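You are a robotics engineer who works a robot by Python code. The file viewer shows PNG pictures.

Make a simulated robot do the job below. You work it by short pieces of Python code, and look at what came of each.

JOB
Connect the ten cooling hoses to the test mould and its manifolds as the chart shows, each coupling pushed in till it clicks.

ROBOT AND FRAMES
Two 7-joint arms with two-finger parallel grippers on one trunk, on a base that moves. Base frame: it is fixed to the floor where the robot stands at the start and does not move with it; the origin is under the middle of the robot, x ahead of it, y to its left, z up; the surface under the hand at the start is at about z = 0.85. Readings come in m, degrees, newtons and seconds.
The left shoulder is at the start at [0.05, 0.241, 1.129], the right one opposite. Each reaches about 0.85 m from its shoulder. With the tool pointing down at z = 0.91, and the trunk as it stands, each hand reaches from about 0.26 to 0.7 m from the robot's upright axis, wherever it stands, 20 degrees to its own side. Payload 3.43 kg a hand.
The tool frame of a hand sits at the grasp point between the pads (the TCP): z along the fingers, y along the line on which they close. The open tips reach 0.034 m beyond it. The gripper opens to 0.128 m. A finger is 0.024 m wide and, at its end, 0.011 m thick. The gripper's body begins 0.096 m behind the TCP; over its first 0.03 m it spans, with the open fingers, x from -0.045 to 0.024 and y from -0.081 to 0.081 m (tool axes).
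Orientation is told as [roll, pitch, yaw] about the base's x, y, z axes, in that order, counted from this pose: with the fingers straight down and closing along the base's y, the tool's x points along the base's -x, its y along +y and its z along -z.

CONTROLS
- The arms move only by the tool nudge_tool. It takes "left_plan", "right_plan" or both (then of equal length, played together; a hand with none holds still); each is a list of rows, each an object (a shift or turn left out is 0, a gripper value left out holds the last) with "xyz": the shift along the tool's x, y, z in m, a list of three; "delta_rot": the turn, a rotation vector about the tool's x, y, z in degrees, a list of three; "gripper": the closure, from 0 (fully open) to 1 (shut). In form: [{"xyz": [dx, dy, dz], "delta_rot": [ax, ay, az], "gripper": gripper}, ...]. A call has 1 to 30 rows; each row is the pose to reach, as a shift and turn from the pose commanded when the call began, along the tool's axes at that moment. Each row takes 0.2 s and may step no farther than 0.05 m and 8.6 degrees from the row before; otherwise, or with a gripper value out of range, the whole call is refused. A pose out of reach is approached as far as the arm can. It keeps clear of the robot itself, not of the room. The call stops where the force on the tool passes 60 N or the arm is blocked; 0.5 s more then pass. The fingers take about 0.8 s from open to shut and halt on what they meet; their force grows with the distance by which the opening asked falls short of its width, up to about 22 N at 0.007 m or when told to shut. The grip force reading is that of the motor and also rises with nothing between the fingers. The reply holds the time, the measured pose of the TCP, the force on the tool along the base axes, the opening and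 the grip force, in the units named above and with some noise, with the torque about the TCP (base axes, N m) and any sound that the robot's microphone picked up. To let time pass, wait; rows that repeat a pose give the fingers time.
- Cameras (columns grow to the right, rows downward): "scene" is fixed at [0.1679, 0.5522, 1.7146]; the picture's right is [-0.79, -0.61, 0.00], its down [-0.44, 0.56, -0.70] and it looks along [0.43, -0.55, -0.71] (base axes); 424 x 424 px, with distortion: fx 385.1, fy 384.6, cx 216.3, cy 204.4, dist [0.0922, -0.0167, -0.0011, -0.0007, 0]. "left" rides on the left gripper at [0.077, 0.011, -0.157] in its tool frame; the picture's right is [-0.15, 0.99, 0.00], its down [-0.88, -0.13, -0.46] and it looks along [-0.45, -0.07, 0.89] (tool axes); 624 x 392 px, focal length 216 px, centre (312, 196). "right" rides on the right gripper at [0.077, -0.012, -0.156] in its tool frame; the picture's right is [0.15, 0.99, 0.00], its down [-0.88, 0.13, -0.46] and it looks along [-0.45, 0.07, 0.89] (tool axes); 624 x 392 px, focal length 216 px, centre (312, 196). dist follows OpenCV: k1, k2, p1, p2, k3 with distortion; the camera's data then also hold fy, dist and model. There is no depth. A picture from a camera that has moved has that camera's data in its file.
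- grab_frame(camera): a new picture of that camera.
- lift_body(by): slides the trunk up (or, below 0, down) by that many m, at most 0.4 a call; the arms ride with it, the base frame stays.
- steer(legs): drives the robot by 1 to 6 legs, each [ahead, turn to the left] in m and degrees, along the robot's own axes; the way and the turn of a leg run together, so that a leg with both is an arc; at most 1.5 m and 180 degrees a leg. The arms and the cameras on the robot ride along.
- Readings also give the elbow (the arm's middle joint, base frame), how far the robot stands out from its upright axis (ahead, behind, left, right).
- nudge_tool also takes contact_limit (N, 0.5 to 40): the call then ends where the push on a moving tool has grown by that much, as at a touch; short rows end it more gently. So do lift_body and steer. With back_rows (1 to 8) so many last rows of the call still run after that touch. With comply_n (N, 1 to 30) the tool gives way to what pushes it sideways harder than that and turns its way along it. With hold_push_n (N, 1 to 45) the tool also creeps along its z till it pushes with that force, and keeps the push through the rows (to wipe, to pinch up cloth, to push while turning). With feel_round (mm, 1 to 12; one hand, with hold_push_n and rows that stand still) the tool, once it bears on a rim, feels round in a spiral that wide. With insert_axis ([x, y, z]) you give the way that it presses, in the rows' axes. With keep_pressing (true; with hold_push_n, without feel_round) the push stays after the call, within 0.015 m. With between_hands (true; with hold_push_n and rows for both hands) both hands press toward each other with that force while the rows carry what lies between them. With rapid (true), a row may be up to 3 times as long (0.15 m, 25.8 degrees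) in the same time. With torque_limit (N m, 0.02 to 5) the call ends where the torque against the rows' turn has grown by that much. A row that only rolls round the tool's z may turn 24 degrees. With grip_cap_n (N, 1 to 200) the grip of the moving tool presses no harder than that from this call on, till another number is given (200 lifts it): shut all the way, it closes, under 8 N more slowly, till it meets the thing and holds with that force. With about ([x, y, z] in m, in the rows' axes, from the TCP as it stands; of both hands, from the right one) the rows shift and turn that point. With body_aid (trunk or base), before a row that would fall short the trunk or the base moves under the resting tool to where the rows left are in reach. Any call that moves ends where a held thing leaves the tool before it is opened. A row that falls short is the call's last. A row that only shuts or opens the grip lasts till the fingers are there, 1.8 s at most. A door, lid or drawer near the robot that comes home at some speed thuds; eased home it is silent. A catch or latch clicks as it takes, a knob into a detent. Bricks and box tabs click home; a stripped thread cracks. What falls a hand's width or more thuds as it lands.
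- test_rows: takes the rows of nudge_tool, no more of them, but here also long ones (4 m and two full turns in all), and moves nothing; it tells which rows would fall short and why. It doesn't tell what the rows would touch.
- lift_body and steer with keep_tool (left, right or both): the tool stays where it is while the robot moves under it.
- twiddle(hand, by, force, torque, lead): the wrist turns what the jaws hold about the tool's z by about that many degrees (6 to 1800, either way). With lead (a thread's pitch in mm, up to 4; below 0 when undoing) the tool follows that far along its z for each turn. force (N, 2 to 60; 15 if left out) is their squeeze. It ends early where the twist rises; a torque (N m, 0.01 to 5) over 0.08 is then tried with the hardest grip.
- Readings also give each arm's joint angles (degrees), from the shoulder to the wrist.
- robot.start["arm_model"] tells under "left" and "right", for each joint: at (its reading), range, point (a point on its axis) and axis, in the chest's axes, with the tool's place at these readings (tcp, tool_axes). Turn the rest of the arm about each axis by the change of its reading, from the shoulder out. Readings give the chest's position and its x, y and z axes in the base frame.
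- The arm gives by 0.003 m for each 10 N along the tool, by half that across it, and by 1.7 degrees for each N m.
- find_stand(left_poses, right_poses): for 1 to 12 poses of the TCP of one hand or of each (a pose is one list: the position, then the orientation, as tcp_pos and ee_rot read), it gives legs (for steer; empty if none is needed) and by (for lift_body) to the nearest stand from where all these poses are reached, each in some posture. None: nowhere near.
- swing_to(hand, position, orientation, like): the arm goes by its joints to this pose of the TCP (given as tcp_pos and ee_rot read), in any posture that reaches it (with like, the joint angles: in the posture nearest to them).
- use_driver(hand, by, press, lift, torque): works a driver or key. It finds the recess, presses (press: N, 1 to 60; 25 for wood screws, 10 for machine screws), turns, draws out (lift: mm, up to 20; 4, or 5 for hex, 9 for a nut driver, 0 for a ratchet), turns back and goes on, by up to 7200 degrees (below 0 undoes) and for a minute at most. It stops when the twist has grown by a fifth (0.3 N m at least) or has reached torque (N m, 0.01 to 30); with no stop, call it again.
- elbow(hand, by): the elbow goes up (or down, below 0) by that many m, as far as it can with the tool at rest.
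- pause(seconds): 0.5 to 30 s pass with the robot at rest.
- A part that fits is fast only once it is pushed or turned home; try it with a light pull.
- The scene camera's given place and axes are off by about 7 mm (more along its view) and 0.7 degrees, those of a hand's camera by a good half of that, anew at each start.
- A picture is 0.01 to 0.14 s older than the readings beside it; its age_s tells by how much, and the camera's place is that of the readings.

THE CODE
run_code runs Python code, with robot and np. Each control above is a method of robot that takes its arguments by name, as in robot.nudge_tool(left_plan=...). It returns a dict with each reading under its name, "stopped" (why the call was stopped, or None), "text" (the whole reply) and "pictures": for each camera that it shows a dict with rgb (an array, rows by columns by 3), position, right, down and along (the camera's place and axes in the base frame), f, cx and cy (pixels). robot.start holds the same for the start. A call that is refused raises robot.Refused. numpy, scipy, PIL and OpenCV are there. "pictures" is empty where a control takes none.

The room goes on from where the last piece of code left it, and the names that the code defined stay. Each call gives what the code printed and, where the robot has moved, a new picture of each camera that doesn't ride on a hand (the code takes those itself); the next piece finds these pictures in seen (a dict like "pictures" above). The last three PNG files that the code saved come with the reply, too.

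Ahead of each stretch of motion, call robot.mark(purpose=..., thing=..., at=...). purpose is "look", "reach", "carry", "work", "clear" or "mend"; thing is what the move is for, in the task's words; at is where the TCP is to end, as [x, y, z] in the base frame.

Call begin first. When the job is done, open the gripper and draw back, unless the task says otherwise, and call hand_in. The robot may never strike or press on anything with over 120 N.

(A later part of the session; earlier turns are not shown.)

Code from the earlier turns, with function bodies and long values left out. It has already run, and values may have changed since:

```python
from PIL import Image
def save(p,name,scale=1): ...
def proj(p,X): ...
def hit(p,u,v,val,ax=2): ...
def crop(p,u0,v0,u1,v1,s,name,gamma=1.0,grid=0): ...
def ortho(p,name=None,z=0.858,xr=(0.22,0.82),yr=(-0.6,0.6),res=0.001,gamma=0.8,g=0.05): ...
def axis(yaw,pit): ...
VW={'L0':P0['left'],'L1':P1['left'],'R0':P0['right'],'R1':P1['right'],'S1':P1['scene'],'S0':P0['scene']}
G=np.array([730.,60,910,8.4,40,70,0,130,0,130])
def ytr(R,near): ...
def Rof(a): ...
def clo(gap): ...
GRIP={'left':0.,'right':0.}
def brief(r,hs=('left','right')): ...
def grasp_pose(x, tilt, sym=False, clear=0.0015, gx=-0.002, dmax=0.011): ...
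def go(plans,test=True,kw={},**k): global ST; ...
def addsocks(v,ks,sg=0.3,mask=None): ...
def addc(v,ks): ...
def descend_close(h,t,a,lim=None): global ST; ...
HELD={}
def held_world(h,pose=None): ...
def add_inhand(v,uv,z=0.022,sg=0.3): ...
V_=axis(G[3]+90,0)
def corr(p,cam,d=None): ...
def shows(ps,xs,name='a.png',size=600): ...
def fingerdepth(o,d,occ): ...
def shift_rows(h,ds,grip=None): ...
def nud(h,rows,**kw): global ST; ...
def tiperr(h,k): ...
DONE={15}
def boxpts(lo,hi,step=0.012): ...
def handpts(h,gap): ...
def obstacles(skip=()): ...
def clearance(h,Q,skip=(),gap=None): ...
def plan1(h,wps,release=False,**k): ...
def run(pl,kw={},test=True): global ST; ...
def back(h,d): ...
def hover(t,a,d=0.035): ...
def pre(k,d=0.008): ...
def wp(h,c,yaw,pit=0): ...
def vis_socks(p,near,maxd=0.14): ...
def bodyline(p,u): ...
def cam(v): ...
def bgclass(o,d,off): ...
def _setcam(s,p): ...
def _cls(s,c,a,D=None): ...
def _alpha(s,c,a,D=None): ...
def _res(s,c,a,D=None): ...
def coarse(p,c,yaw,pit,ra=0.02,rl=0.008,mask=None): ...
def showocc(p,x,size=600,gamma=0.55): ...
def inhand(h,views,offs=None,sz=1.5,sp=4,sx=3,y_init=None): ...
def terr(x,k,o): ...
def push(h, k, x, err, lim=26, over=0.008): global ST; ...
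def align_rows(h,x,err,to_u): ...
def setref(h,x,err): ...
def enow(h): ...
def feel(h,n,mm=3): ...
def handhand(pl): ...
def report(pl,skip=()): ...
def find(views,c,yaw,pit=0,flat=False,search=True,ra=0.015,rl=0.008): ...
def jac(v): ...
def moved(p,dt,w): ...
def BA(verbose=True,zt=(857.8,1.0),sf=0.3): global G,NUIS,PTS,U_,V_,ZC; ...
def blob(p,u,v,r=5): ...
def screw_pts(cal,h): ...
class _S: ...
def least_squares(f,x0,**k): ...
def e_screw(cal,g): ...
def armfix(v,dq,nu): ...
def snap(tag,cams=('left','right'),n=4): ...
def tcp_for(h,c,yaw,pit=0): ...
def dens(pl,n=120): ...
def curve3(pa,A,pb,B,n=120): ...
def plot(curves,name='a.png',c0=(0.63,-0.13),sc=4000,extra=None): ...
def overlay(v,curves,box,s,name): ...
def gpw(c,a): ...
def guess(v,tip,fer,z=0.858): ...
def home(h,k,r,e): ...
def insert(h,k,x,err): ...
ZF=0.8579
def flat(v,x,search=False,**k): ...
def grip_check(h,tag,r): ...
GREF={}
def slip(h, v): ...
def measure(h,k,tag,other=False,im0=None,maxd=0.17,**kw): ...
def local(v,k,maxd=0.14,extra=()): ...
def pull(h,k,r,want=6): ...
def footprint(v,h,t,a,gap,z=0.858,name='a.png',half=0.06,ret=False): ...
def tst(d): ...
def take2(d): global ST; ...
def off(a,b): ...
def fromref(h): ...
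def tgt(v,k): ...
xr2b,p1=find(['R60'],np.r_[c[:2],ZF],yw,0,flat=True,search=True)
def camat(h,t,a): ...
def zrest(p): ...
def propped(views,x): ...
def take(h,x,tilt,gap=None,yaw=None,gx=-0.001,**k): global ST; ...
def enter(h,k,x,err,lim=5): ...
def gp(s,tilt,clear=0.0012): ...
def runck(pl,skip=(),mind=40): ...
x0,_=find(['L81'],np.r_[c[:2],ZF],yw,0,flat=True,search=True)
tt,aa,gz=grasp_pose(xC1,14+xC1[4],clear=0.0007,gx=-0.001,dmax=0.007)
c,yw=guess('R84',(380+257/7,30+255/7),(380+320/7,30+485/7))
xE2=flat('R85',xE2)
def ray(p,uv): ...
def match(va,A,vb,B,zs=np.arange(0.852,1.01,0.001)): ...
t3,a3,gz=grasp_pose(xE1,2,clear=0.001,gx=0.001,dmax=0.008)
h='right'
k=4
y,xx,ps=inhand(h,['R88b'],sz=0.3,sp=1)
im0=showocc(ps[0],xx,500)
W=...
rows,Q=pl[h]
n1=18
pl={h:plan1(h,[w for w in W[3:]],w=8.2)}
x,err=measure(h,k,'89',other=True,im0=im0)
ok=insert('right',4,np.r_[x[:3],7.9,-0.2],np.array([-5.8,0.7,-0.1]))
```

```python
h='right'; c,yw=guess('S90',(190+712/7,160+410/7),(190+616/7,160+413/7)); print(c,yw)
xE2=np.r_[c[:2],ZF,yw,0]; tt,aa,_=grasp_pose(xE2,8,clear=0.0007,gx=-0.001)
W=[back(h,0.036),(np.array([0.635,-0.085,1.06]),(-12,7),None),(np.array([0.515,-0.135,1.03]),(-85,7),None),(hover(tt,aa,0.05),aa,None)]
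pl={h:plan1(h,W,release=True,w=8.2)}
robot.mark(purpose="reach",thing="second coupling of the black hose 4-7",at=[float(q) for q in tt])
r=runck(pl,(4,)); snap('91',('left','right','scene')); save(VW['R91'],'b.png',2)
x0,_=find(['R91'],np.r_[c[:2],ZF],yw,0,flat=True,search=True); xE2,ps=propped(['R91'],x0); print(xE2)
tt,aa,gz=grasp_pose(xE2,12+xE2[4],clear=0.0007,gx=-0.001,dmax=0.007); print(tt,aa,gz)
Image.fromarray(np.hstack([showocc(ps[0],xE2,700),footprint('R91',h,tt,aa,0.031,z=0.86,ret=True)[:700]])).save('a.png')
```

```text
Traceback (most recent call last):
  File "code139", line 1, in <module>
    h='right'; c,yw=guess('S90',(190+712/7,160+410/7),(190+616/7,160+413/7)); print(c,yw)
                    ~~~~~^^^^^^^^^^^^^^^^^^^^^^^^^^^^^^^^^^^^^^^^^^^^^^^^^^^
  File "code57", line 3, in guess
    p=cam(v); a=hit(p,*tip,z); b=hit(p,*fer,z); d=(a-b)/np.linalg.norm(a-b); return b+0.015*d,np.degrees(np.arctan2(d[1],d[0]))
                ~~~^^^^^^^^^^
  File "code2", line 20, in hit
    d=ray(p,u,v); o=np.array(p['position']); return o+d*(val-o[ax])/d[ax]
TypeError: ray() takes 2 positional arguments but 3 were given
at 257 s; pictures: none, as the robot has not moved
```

```python
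import linecache,re
L=linecache.getlines(hit.__code__.co_filename); src=''.join(L); m=re.search(r'def ray\(.*?(?=\ndef )',src,re.S)
exec(m.group(0))
def match(va,A,vb,B,zs=np.arange(0.852,1.01,0.001)):
    pa,pb=cam(va),cam(vb); B=np.array(B,float); s=np.linspace(0,len(B)-1,400); Bd=np.stack([np.interp(s,np.arange(len(B)),B[:,i]) for i in (0,1)],1); out=[]
    for uv in A:
        d=ray(pa,*uv); X=pa['position']+d*((zs-pa['position'][2])/d[2])[:,None]; q=proj(pb,X); D=np.linalg.norm(q[:,None]-Bd[None],axis=2).min(1); i=D.argmin(); out.append(np.r_[X[i],D[i]])
    return np.array(out)
h='right'; c,yw=guess('S90',(190+712/7,160+410/7),(190+616/7,160+413/7)); print(c,yw)
xE2=np.r_[c[:2],ZF,yw,0]; tt,aa,_=grasp_pose(xE2,8,clear=0.0007,gx=-0.001)
W=[back(h,0.036),(np.array([0.635,-0.085,1.06]),(-12,7),None),(np.array([0.515,-0.135,1.03]),(-85,7),None),(hover(tt,aa,0.05),aa,None)]
pl={h:plan1(h,W,release=True,w=8.2)}
robot.mark(purpose="reach",thing="second coupling of the black hose 4-7",at=[float(q) for q in tt])
r=runck(pl,(4,)); snap('91',('left','right','scene')); save(VW['R91'],'b.png',2)
x0,_=find(['R91'],np.r_[c[:2],ZF],yw,0,flat=True,search=True); xE2,ps=propped(['R91'],x0); print(xE2)
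tt,aa,gz=grasp_pose(xE2,12+xE2[4],clear=0.0007,gx=-0.001,dmax=0.007); print(tt,aa,gz)
Image.fromarray(np.hstack([showocc(ps[0],xE2,700),footprint('R91',h,tt,aa,0.031,z=0.86,ret=True)[:700]])).save('a.png')
```

```text
[ 0.4809 -0.1794  0.858 ] -139.58335862137272
right 22 ['finger-mould 6mm@0', 'finger-c5 7mm@0', 'finger-c3 8mm@0', 'finger-c6 46mm@0', 'finger-c2 48mm@0']
hands 103mm@12
t 263.4 stopped: None
  right [ 0.4853 -0.1728  0.9384] [-0.1, -8.4, -139.7] F [0.1, 0.0, 0.8] gap 0.031 0.1 q [109.1, 26.8, -103.8, 112.5, -70.2, 85.4, 41.4]
  > right joints allow a turn about the tool's z of: [160.0, -210.0]
found [   0.4825   -0.1719    0.8579 -123.1337    0.    ] 0.0054
[   0.4839   -0.1707 -124.869   -17.2209] 0.00441
[   0.4839   -0.1707 -124.8359  -17.196 ] 0.00441
[   0.484    -0.1707 -124.9295  -17.3387] 0.00443
[   0.4839   -0.1707    0.8642 -124.869   -17.2209]
[ 0.4831 -0.1719  0.8912] (np.float64(-124.86896855037949), np.float64(-5.22094503596777)) 0.027000000000000003
at 263 s; pictures: scene, b.png, a.png
```

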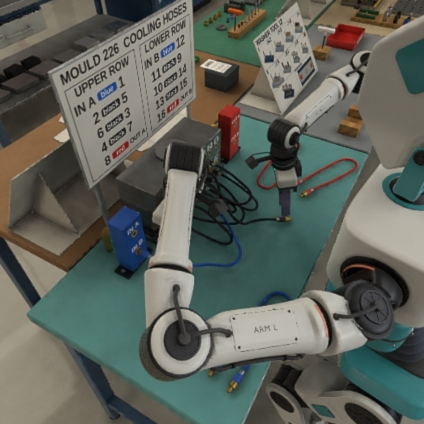

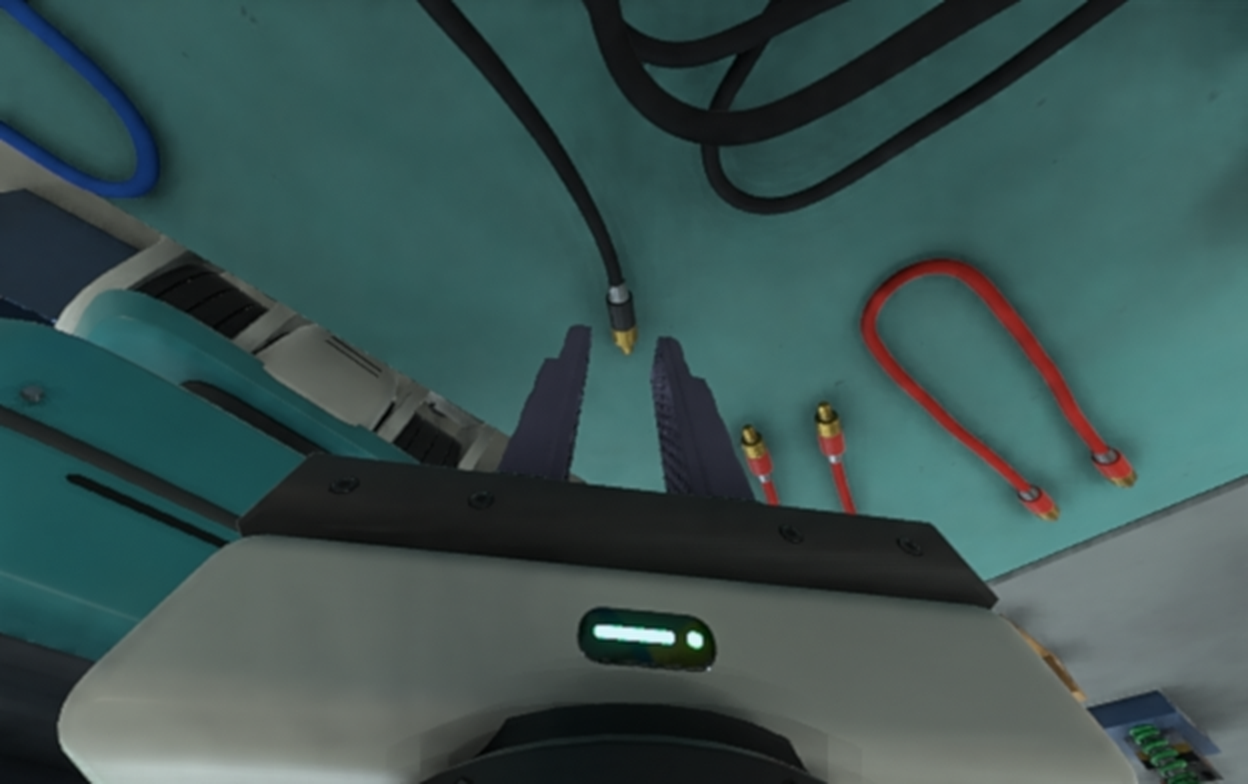

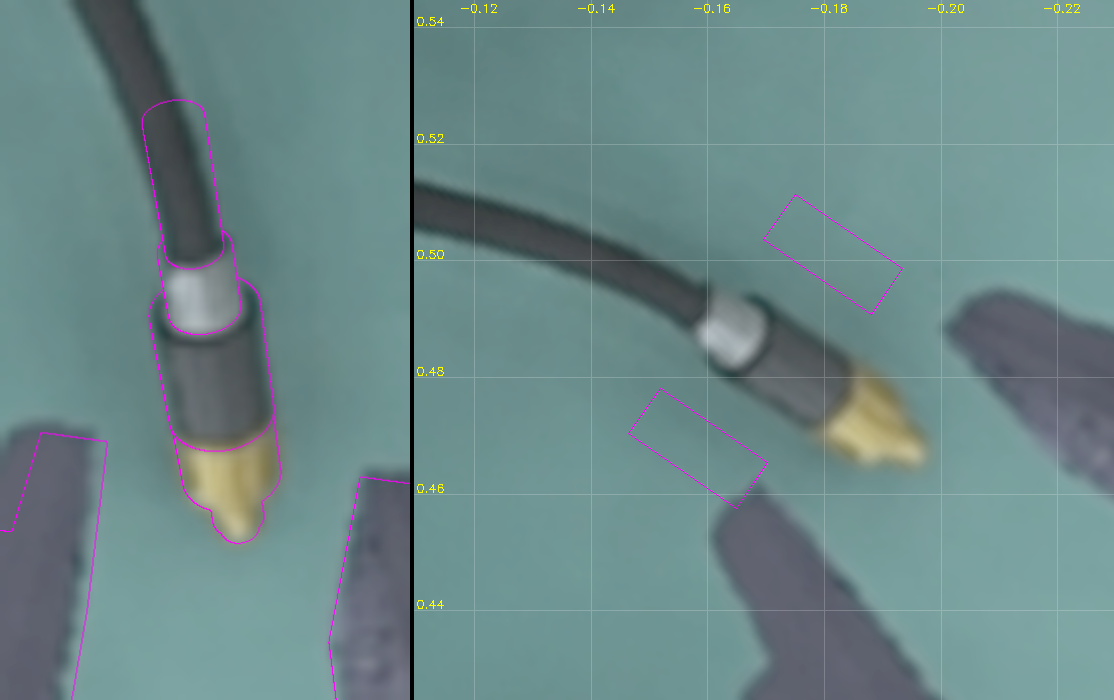

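```python
h='right'; k=7
r=take(h,xE2,-4,clear=0.0007,dmax=0.007); im0=grip_check(h,'92',r)
W=[wp(h,(0.484,-0.171,0.905),-121,-14),wp(h,(0.495,-0.175,1.0),-92,-6),wp(h,(0.57,-0.195,1.035),-42),wp(h,pre(k,0.045)-0.008*V_+[0,0,0.028],0),wp(h,pre(k,0.015)+[0,0,0.004],G[3]),wp(h,pre(k,0.005),G[3])]
pl={h:plan1(h,W,w=8.2)}
robot.mark(purpose="carry",thing="black hose 4-7: second coupling to port 7",at=[float(q) for q in W[-1][0]])
r=runck(pl); x,err=measure(h,k,'93',other=True,im0=im0); save(VW['R93'],'c.png',2); save(VW['L93'],'b.png',2)
```

```text
t 265.2 stopped: None
  right [ 0.483  -0.171   0.8928] [0.0, 4.3, -124.7] F [0.6, -0.2, 0.3] gap 0.015 21.7 q [104.1, 34.2, -106.1, 124.6, -87.3, 73.3, 33.5]
  > right joints allow a turn about the tool's z of: [140.0, -200.0]
in tool [-0.0009  0.0013  0.0271] [-0.9741 -0.0037  0.2262]
in hand [-0.6 -0.7 27.1] [13. -0.] was [-0.9  0.  27.1] 13.1 0.0065
right 19 ['finger-c6 14mm@18', 'finger-mould 27mm@18', 'finger-c5 52mm@18', 'finger-c15 53mm@18', 'finger-c14 55mm@18']
hands 142mm@5
t 269.5 stopped: None
  right [ 0.7095 -0.1778  1.0102] [0.0, -13.1, 8.2] F [-0.4, -0.4, -0.7] gap 0.015 21.9 q [104.1, 22.0, -92.0, 76.1, -87.7, 87.3, -133.7]
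  > right joints allow a turn about the tool's z of: [310.0, -30.0]
R93 16:(-1.3,-0.3)
slip px [0.05, -0.13]
as grasped [ 0.7174 -0.1769  0.9838  8.1717  0.088 ] [-3.6 -0.3 -1. ]
in hand [-0.3 -0.7 27.1] [13. -0.] was [-0.6  0.  27.1] 13.0 0.0058
own view [ 0.7172 -0.1776  0.9837  8.1586  0.1193] [-3.9 -0.9 -1.1]
L93 7:(-0.1,-0.6) 16:(0.4,-0.0)
in hand [-0.2 -0.7 26.9] [12.9  0.1] was [-0.6  0.  27.1] 13.0 0.0075
two views [ 0.717  -0.1777  0.9839  8.278   0.2258] [-4.1 -0.9 -0.8]
at 269 s; pictures: scene, a.png, c.png, b.png
```

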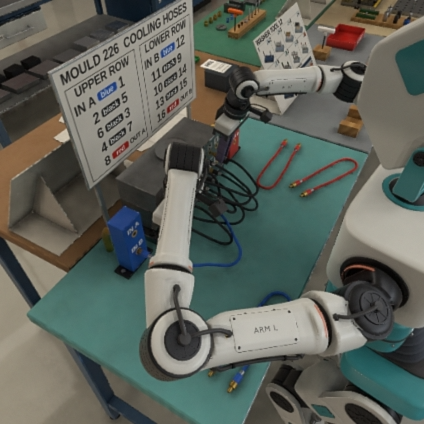

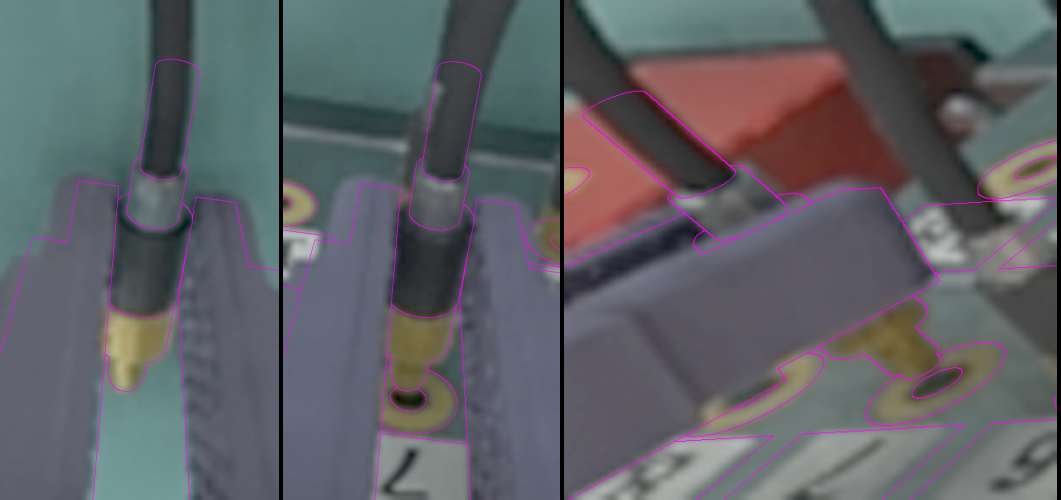

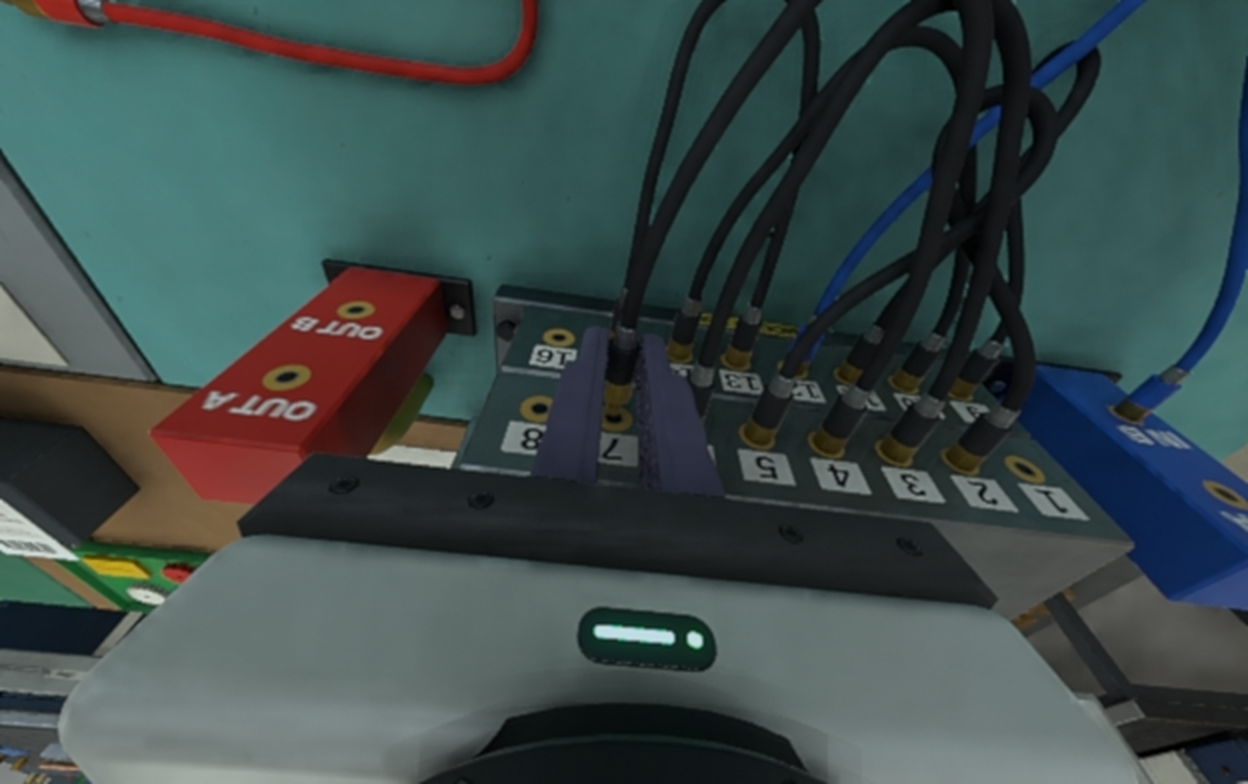

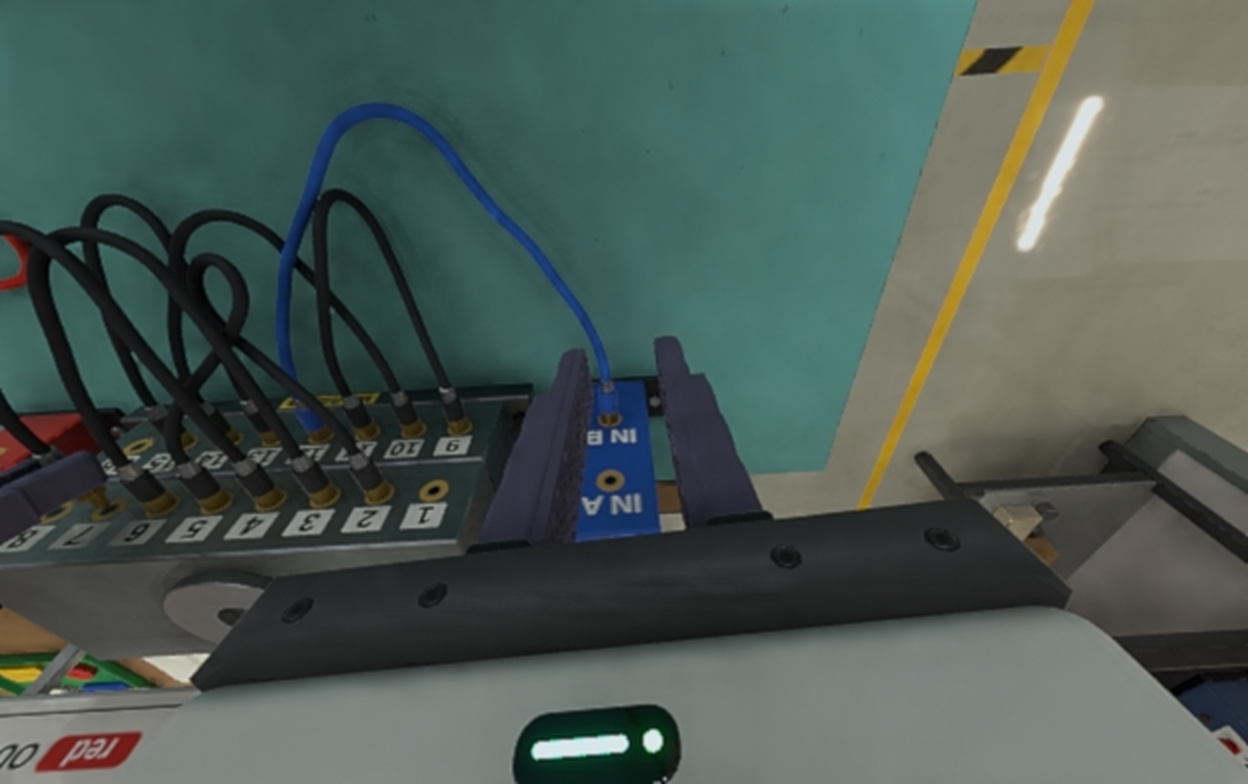

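```python
ok=insert('right',7,x,np.array([-4.0,-0.8,-0.85])); print(ok,DONE)
```

```text
t 271.1 stopped: stopped in row 3 (right hand): the force on the tool changed by as much as was asked; the commanded pose now lies on the row's line, as far along as the tool got
  right [ 0.7183 -0.1749  1.0123] [-0.2, -12.8, 8.2] F [-0.6, 0.0, 0.3] gap 0.015 22.2 q [103.9, 20.4, -91.9, 73.0, -87.4, 87.7, -135.4]
  > right joints allow a turn about the tool's z of: [310.0, -30.0]
  > stopped in row 3 (right hand): the force on the tool changed by as much as was asked; the commanded pose now lies on the row's line, as far along as the tool got
entered [ 3.4  0.4  2.1 -0.2 -0.1]
t 272.3 stopped: None
  right [ 0.7253 -0.1739  1.014 ] [0.0, -11.4, 8.4] F [-18.7, -2.5, -0.9] gap 0.015 21.6 q [103.4, 17.9, -91.8, 67.2, -86.5, 88.6, -138.9]
  > right joints allow a turn about the tool's z of: [310.0, -30.0]
  > heard: snap
pressed [10.5  0.6  1.2 -0.  -1.4]
t 273.0 stopped: None
  right [ 0.7244 -0.174   1.0126] [0.2, -13.1, 8.2] F [6.9, 2.0, -3.1] gap 0.015 21.5 q [103.7, 20.0, -91.7, 71.5, -87.8, 87.1, -136.4]
  > right joints allow a turn about the tool's z of: [310.0, -30.0]
pull 7.1 N moved -0.4 mm HOLDS
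[10.9 -0.3  1.1 -0.1  0.3]
True {2, 3, 4, 5, 6, 7, 'INB', 9, 10, 11, 12, 13, 14, 15}
at 273 s; pictures: scene
```

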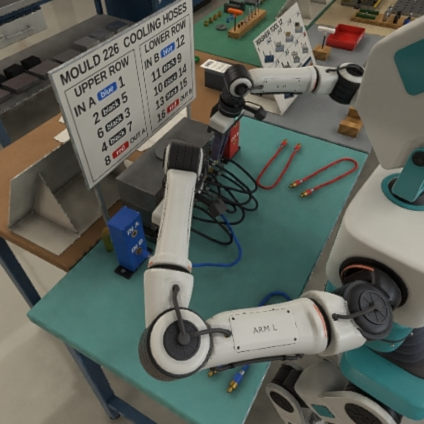

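```python
h='right'; xr2b=flat('R85',xr2b)
for yw in (48,46,44,42,40):
    t,a,_=grasp_pose(np.r_[xr2b[:3],yw,0],12,clear=0.0007,gx=-0.001)
    W=[back(h,0.036),(np.array([0.63,-0.26,1.04]),(18,12),None),(hover(t,a,0.04),a,clo(0.04)),(t,a,None)]
    print(yw,robot.test_rows(right_plan=plan1(h,W,release=True)[0])['text'][:150])
```

```text
found [ 0.5314 -0.3454  0.8579 72.9139  0.    ] 0.0076
48 right hand would fall short: row 10, 11, 12 (row 10: joint 7 at its end (1 is at the shoulder); short by 0.015 m and 2.0 degrees; another posture of t
46 every row is in reach
44 every row is in reach
42 every row is in reach
40 every row is in reach
at 273 s; pictures: scene
```

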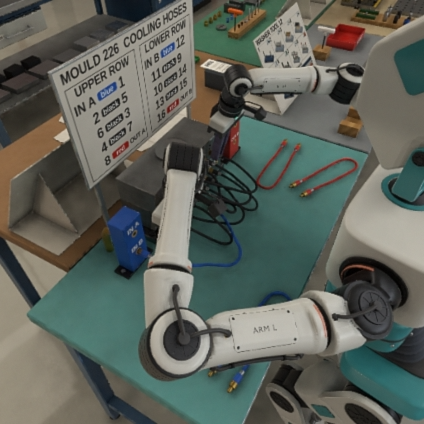

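```python
t,a,_=grasp_pose(np.r_[xr2b[:3],45,0],14,clear=0.0007,gx=-0.001)
W=[back(h,0.036),(np.array([0.63,-0.26,1.04]),(18,13),None),(hover(t,a,0.04),a,clo(0.04))]
pl={h:plan1(h,W,release=True)}
robot.mark(purpose="reach",thing="coupling of the red hose for 16-OUT B",at=[float(q) for q in t])
r=runck(pl,(7,)); snap('94',('left','right','scene')); save(VW['R94'],'b.png',2)
xr2b=flat('R94',xr2b,search=True); t,a,_=grasp_pose(np.r_[xr2b[:3],45,0],14,clear=0.0007,gx=-0.001); footprint('R94',h,t,a,0.040)
```

```text
right 11 ['finger-c6 10mm@0', 'finger-mould 14mm@0', 'finger-c5 48mm@0', 'finger-c15 77mm@0', 'finger-c14 77mm@0']
hands 229mm@0
Traceback (most recent call last):
  File "code145", line 5, in <module>
    r=runck(pl,(7,)); snap('94',('left','right','scene')); save(VW['R94'],'b.png',2)
  File "code127", line 3, in runck
    return run(pl)
  File "code27", line 14, in run
    if 'every row is in reach' not in tr['text']: raise RuntimeError(tr['text'])
                                                  ^^^^^^^^^^^^^^^^^^^^^^^^^^^^^^
RuntimeError: right hand would fall short: row 11 (row 11: joint 7 at its end (1 is at the shoulder); short by 0.006 m and 1.0 degrees; another posture of the arm reaches the last pose; with body_aid the robot looks for a place from which the rows are in reach)
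at 273 s; pictures: scene
```

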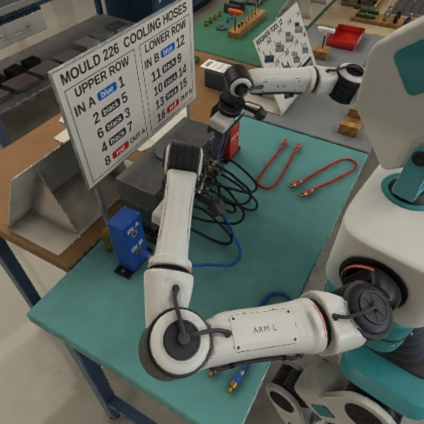

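```python
GRIP[h]=1.0
t,a,_=grasp_pose(np.r_[xr2b[:3],42,0],14,clear=0.0007,gx=-0.001)
W=[back(h,0.036),(np.array([0.63,-0.26,1.04]),(18,13),None),(hover(t,a,0.04),a,clo(0.04))]
pl={h:plan1(h,W,release=True)}
r=runck(pl,(7,)); snap('94',('left','right','scene')); save(VW['R94'],'b.png',2)
xr2b=flat('R94',xr2b,search=True); t,a,_=grasp_pose(np.r_[xr2b[:3],44,0],14,clear=0.0007,gx=-0.001); footprint('R94',h,t,a,0.040)
```

```text
right 11 ['finger-c6 10mm@0', 'finger-mould 14mm@0', 'finger-c5 48mm@0', 'finger-c15 77mm@0', 'finger-c14 77mm@0']
hands 229mm@0
t 276.9 stopped: None
  right [ 0.5137 -0.3555  0.928 ] [0.1, -13.9, 42.0] F [0.1, -0.6, 0.4] gap 0.0401 0.0 q [96.3, 77.3, -91.4, 128.8, -88.2, 79.2, -170.1]
  > right joints allow a turn about the tool's z of: [340.0, 0.0]
found [ 0.53   -0.3464  0.8579 72.1889  0.    ] 0.0068
at 277 s; pictures: scene, b.png, a.png
```

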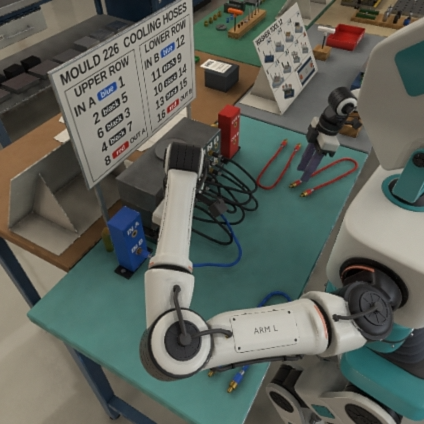

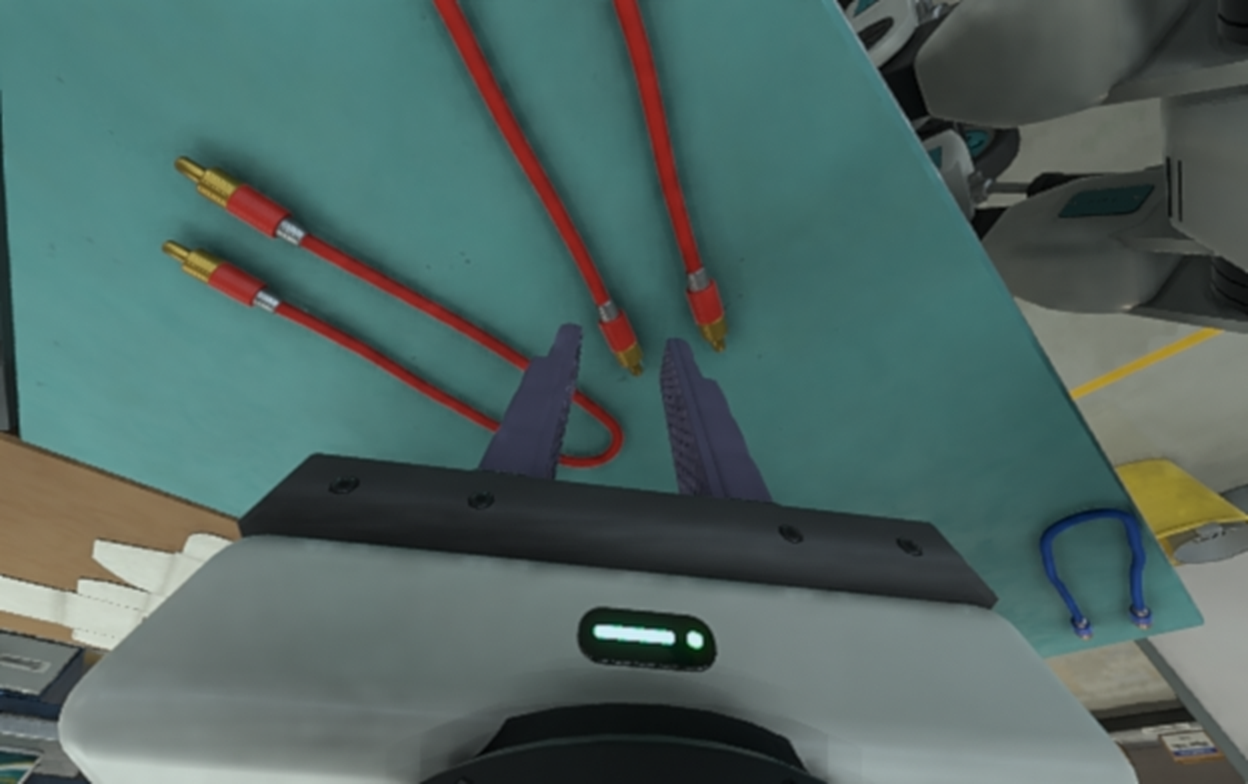

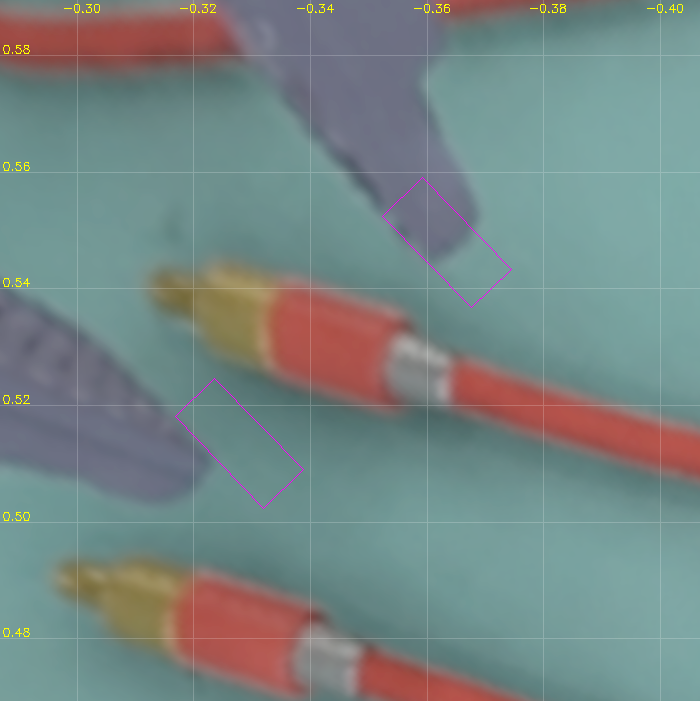

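```python
h='right'
r=take(h,xr2b,14,gap=0.040,yaw=43,clear=0.0007); im0=grip_check(h,'95',r); Image.fromarray(im0).save('a.png'); save(VW['R95'],'b.png',2)
```

```text
t 278.6 stopped: None
  right [ 0.5244 -0.3524  0.8858] [0.0, -13.8, 42.9] F [-0.5, -0.2, -0.1] gap 0.0142 22.4 q [90.9, 75.3, -94.1, 126.7, -93.8, 73.6, -170.9]
  > right joints allow a turn about the tool's z of: [340.0, 0.0]
in tool [-0.0018  0.0011  0.0297] [-0.9711  0.0042  0.2385]
in hand [-2.3 -0.7 29.8] [13.6 -0.8] was [-1.8  0.  29.7] 13.8 0.0086
at 279 s; pictures: scene, a.png, b.png
```

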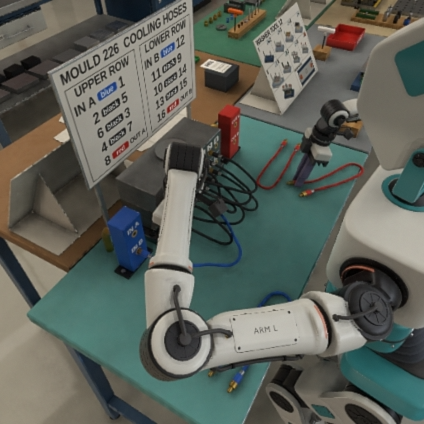

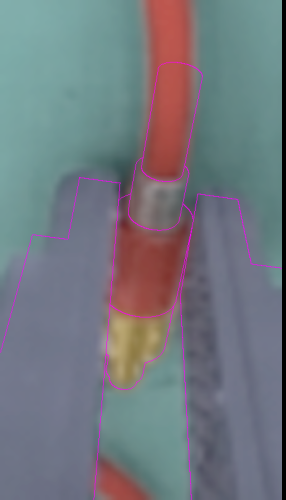

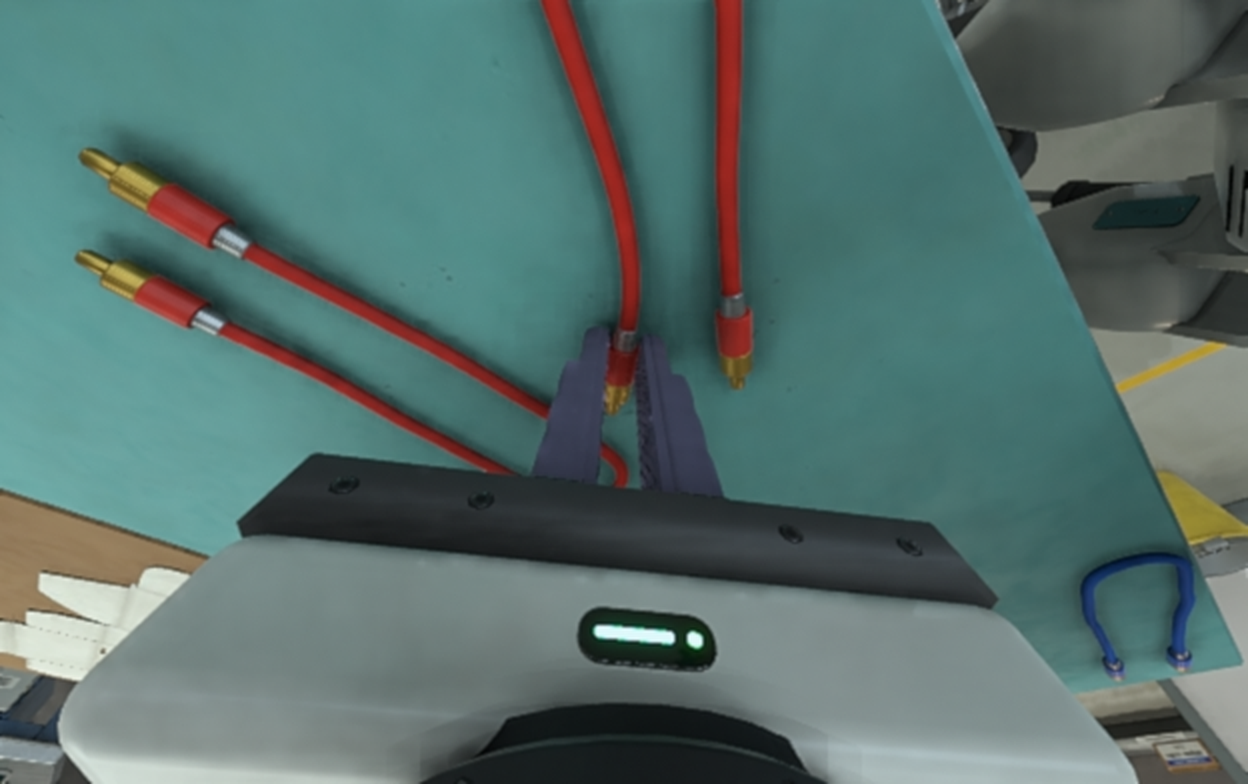

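```python
h='right'; k='OUTB'
W=[wp(h,(0.536,-0.343,0.895),40),wp(h,(0.60,-0.345,0.965),24),wp(h,pre(k,0.045)+[0,0,0.025],11),wp(h,pre(k,0.015)+[0,0,0.003],G[3]),wp(h,pre(k,0.0065),G[3])]
pl={h:plan1(h,W,v=0.035)}
robot.mark(purpose="carry",thing="red hose 16-OUT B: first coupling to OUT B",at=[float(q) for q in W[-1][0]])
r=runck(pl); x,err=measure(h,k,'96',other=False,im0=im0); tgt('R96',k); save(VW['R96'],'c.png',2); snap('96',('scene',)); save(VW['S96'],'b.png',2)
```

```text
right 10 ['finger-out 31mm@9', 'body-out 32mm@9', 'body-mould 34mm@9', 'finger-plate 67mm@9', 'finger-mould 84mm@9']
hands 374mm@4
t 281.3 stopped: None
  right [ 0.7302 -0.3446  0.9428] [-0.1, -13.3, 8.4] F [1.1, -0.8, -0.6] gap 0.0142 21.9 q [96.8, 42.6, -93.1, 78.8, -91.7, 80.7, -151.8]
  > right joints allow a turn about the tool's z of: [320.0, -20.0]
R96 16:(-1.9,-0.3)
slip px [-0.11, -0.17]
as grasped [ 0.7397 -0.3445  0.9143  8.4921 -0.2424] [-5.9  1.5 -0.6]
in hand [-2.9 -0.1 29.8] [11.4 -0.1] was [-2.3  0.  29.8] 13.6 0.012
own view [ 0.7403 -0.3445  0.9144  8.3952  1.9636] [-5.4  1.3  0.8]
R96 OUTB [-2.8 -0.2] 0.0309
at 282 s; pictures: scene, a.png, c.png, b.png
```

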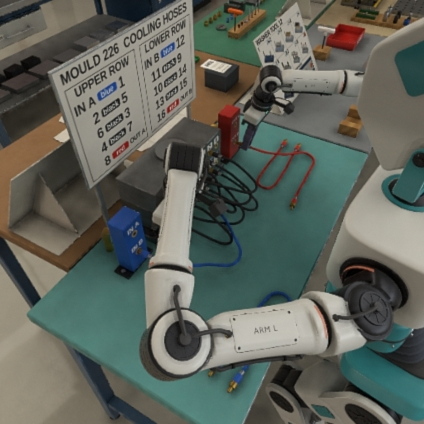

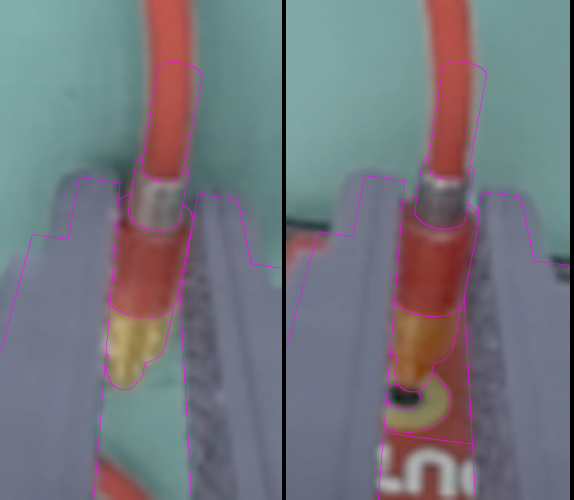

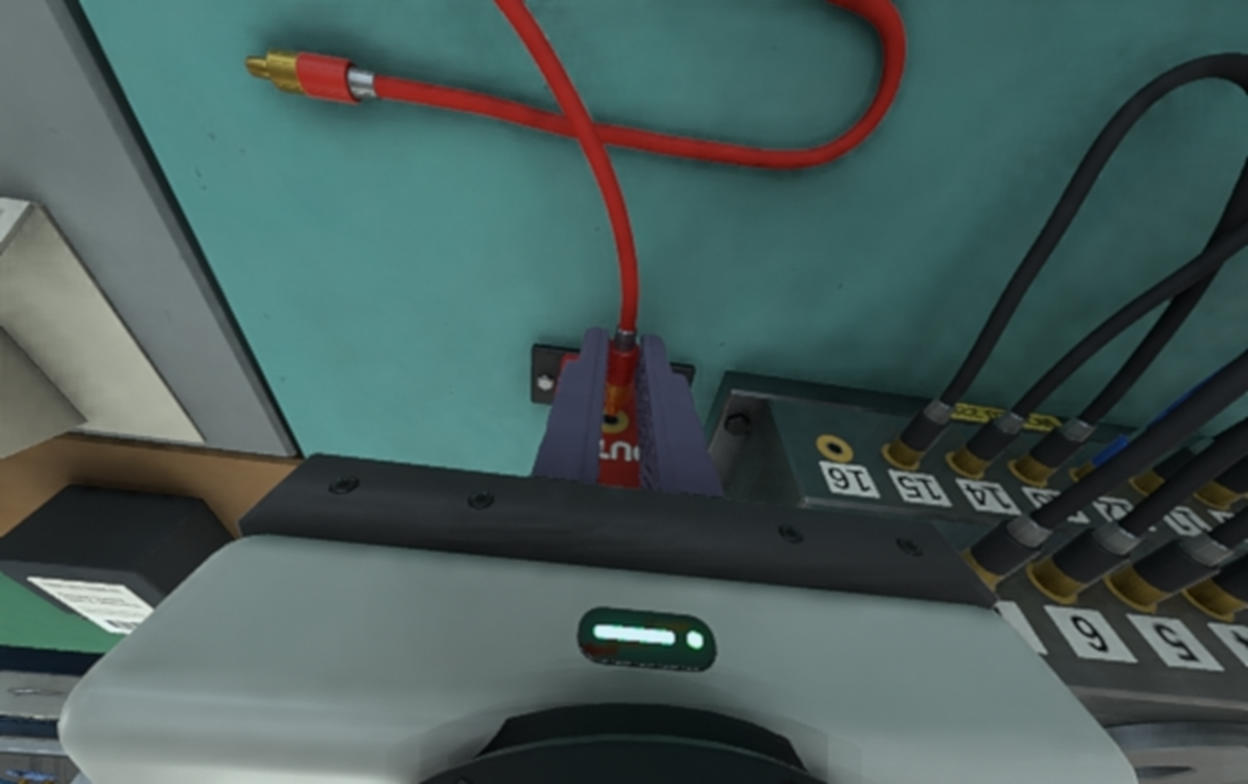

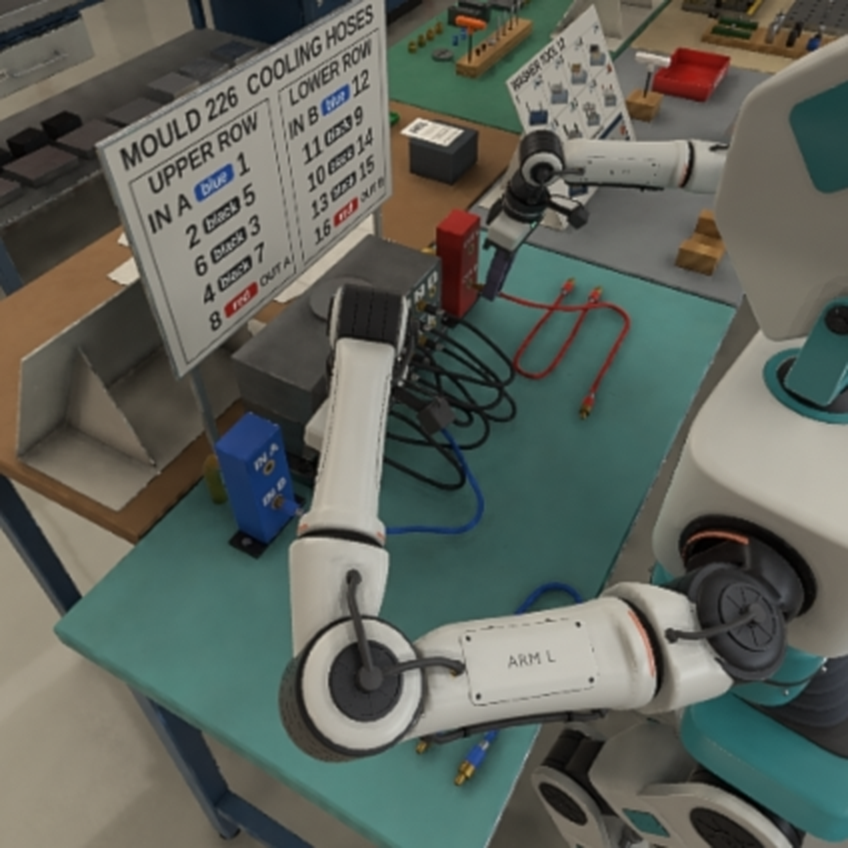

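```python
x=held_world('right'); x[3]=8.0
ok=insert('right','OUTB',x,np.array([-5.8,0.8,-0.5])); print(ok,DONE)
snap('97',('left','right','scene')); ortho(cam('S97'),'a.png',z=0.857,xr=(0.36,0.84),yr=(-0.66,-0.06),res=0.0005,gamma=0.6,g=0.04)
```

```text
t 282.8 stopped: None
  right [ 0.7394 -0.3438  0.9432] [-0.1, -12.9, 8.5] F [-5.4, -0.7, 0.6] gap 0.0141 22.3 q [96.6, 40.7, -92.9, 75.2, -91.3, 81.0, -153.5]
  > right joints allow a turn about the tool's z of: [320.0, -10.0]
entered [ 3.4  1.4  0.  -0.3 -0.6]
t 284.1 stopped: None
  right [ 0.7501 -0.3426  0.9437] [0.1, -11.6, 8.5] F [-20.5, -2.4, 1.2] gap 0.0142 21.9 q [96.3, 37.3, -92.7, 69.2, -90.3, 82.3, -156.3]
  > right joints allow a turn about the tool's z of: [320.0, -10.0]
  > heard: snap
pressed [12.7  0.5 -1.8 -0.3 -1.9]
t 284.9 stopped: None
  right [ 0.7481 -0.3429  0.9425] [-0.1, -13.5, 8.6] F [7.2, 1.3, -5.6] gap 0.0141 22.1 q [96.4, 39.8, -92.7, 73.8, -91.7, 80.5, -154.0]
  > right joints allow a turn about the tool's z of: [320.0, -10.0]
pull 7.3 N moved -1.4 mm HOLDS
[12.3  0.5 -0.3 -0.3 -0. ]
True {2, 3, 4, 5, 6, 7, 'INB', 9, 10, 11, 12, 13, 14, 15, 'OUTB'}
at 285 s; pictures: scene, a.png
```

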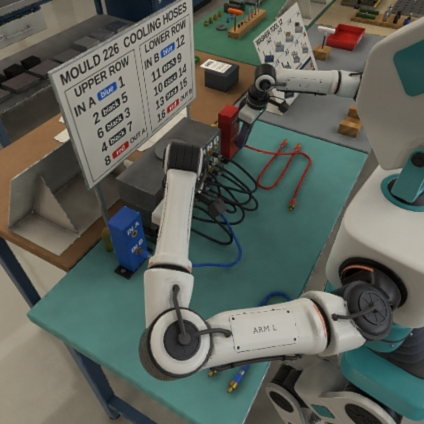

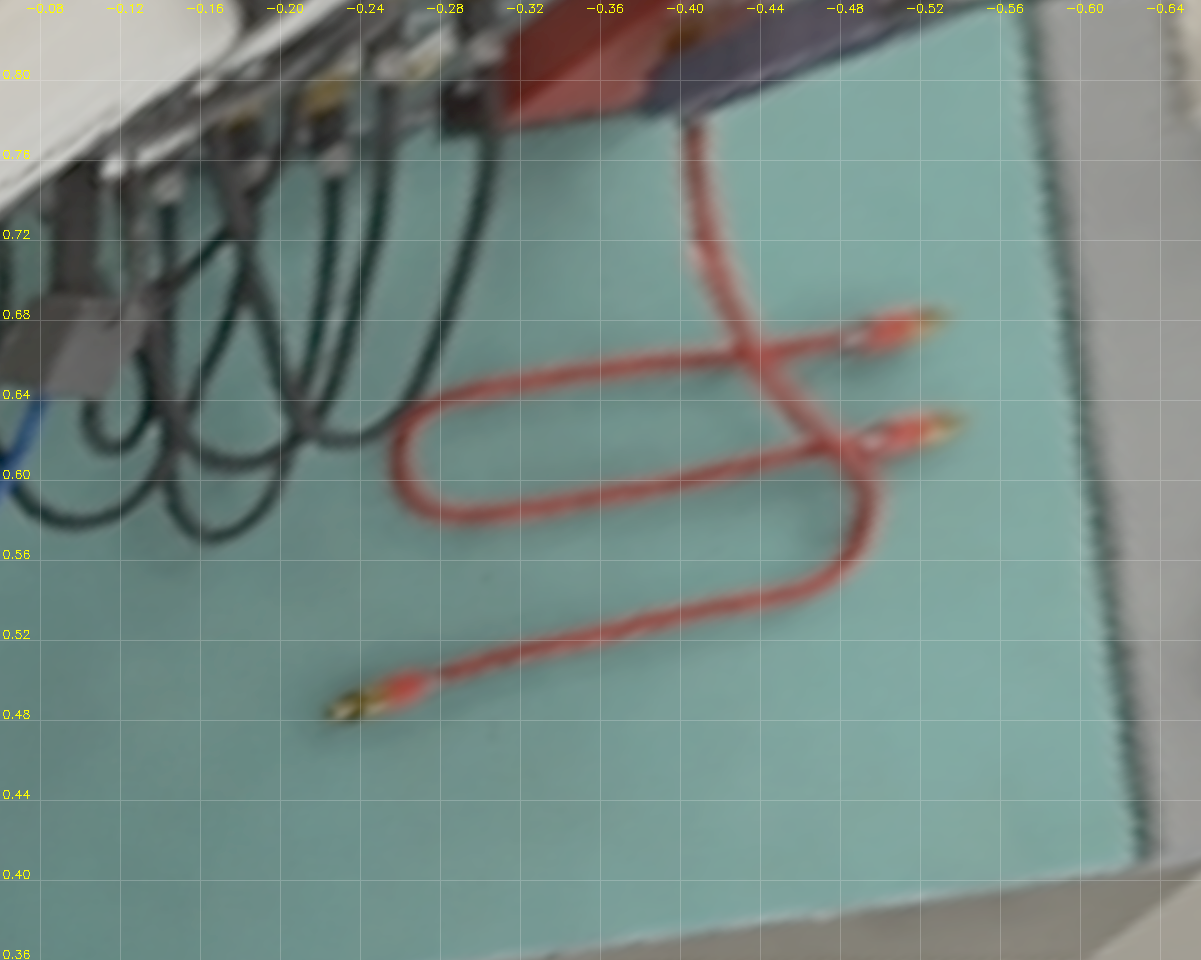

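```python
h='right'; xr2a=np.r_[0.495,-0.258,ZF,107,0]
for tl_ in (14,8):
  for yw in (66,62,58,54,50):
    t,a,_=grasp_pose(np.r_[xr2a[:3],yw,0],tl_,clear=0.0007,gx=-0.001)
    W=[back(h,0.036),(np.array([0.62,-0.31,1.0]),(25,12),None),(hover(t,a,0.04),a,clo(0.064)),(t,a,None)]
    print(tl_,yw,robot.test_rows(right_plan=plan1(h,W,release=True)[0])['text'][:150])
GRIP[h]=1.0
```

```text
14 66 right hand would fall short: row 11, 12, 13 (row 11: joint 7 at its end (1 is at the shoulder); short by 0.021 m and 7.0 degrees; another posture of t
14 62 every row is in reach
14 58 every row is in reach
14 54 every row is in reach
14 50 every row is in reach
8 66 right hand would fall short: row 12, 13 (row 12: joint 7 at its end (1 is at the shoulder); short by 0.03 m and 3.0 degrees; another posture of the ar
8 62 every row is in reach
8 58 every row is in reach
8 54 every row is in reach
8 50 every row is in reach
at 285 s; pictures: scene
```

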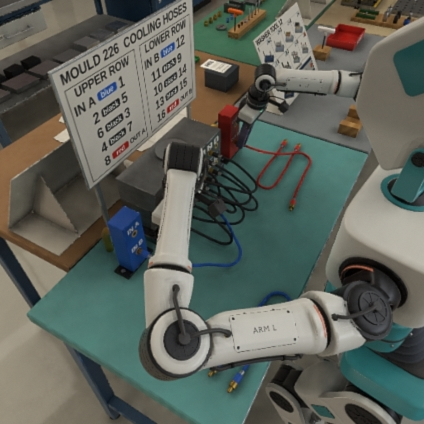

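```python
t,a,_=grasp_pose(np.r_[xr2a[:3],60,0],14,clear=0.0007,gx=-0.001)
W=[back(h,0.036),(np.array([0.62,-0.31,1.0]),(25,13),None),(hover(t,a,0.04),a,clo(0.056))]
pl={h:plan1(h,W,release=True)}
robot.mark(purpose="reach",thing="second coupling of the red hose 16-OUT B",at=[float(q) for q in t])
r=runck(pl,('OUTB',)); snap('98',('left','right','scene')); save(VW['R98'],'b.png',2)
xr2a=flat('R98',xr2a,search=True); al=axis(xr2a[3],0); nl=np.array([-al[1],al[0],0])
xc=xr2a.copy(); xc[:3]+=-0.002*al+0.0015*nl
t,a,_=grasp_pose(np.r_[xc[:3],61,0],14,clear=0.0007,gx=-0.001); footprint('R98',h,t,a,0.056)
```

```text
right 11 ['finger-out 15mm@0', 'body-out 38mm@0', 'body-mould 38mm@0', 'finger-plate 72mm@0', 'finger-mould 73mm@0']
hands 327mm@6
t 289.0 stopped: None
  right [ 0.4827 -0.2744  0.9263] [0.2, -14.2, 59.9] F [-0.2, 0.6, -0.6] gap 0.0557 0.0 q [94.6, 66.5, -88.9, 134.4, -86.8, 78.6, -171.7]
  > right joints allow a turn about the tool's z of: [340.0, 0.0]
found [  0.4936  -0.2575   0.8579 108.6467   0.    ] 0.0066
at 289 s; pictures: scene, b.png, a.png
```

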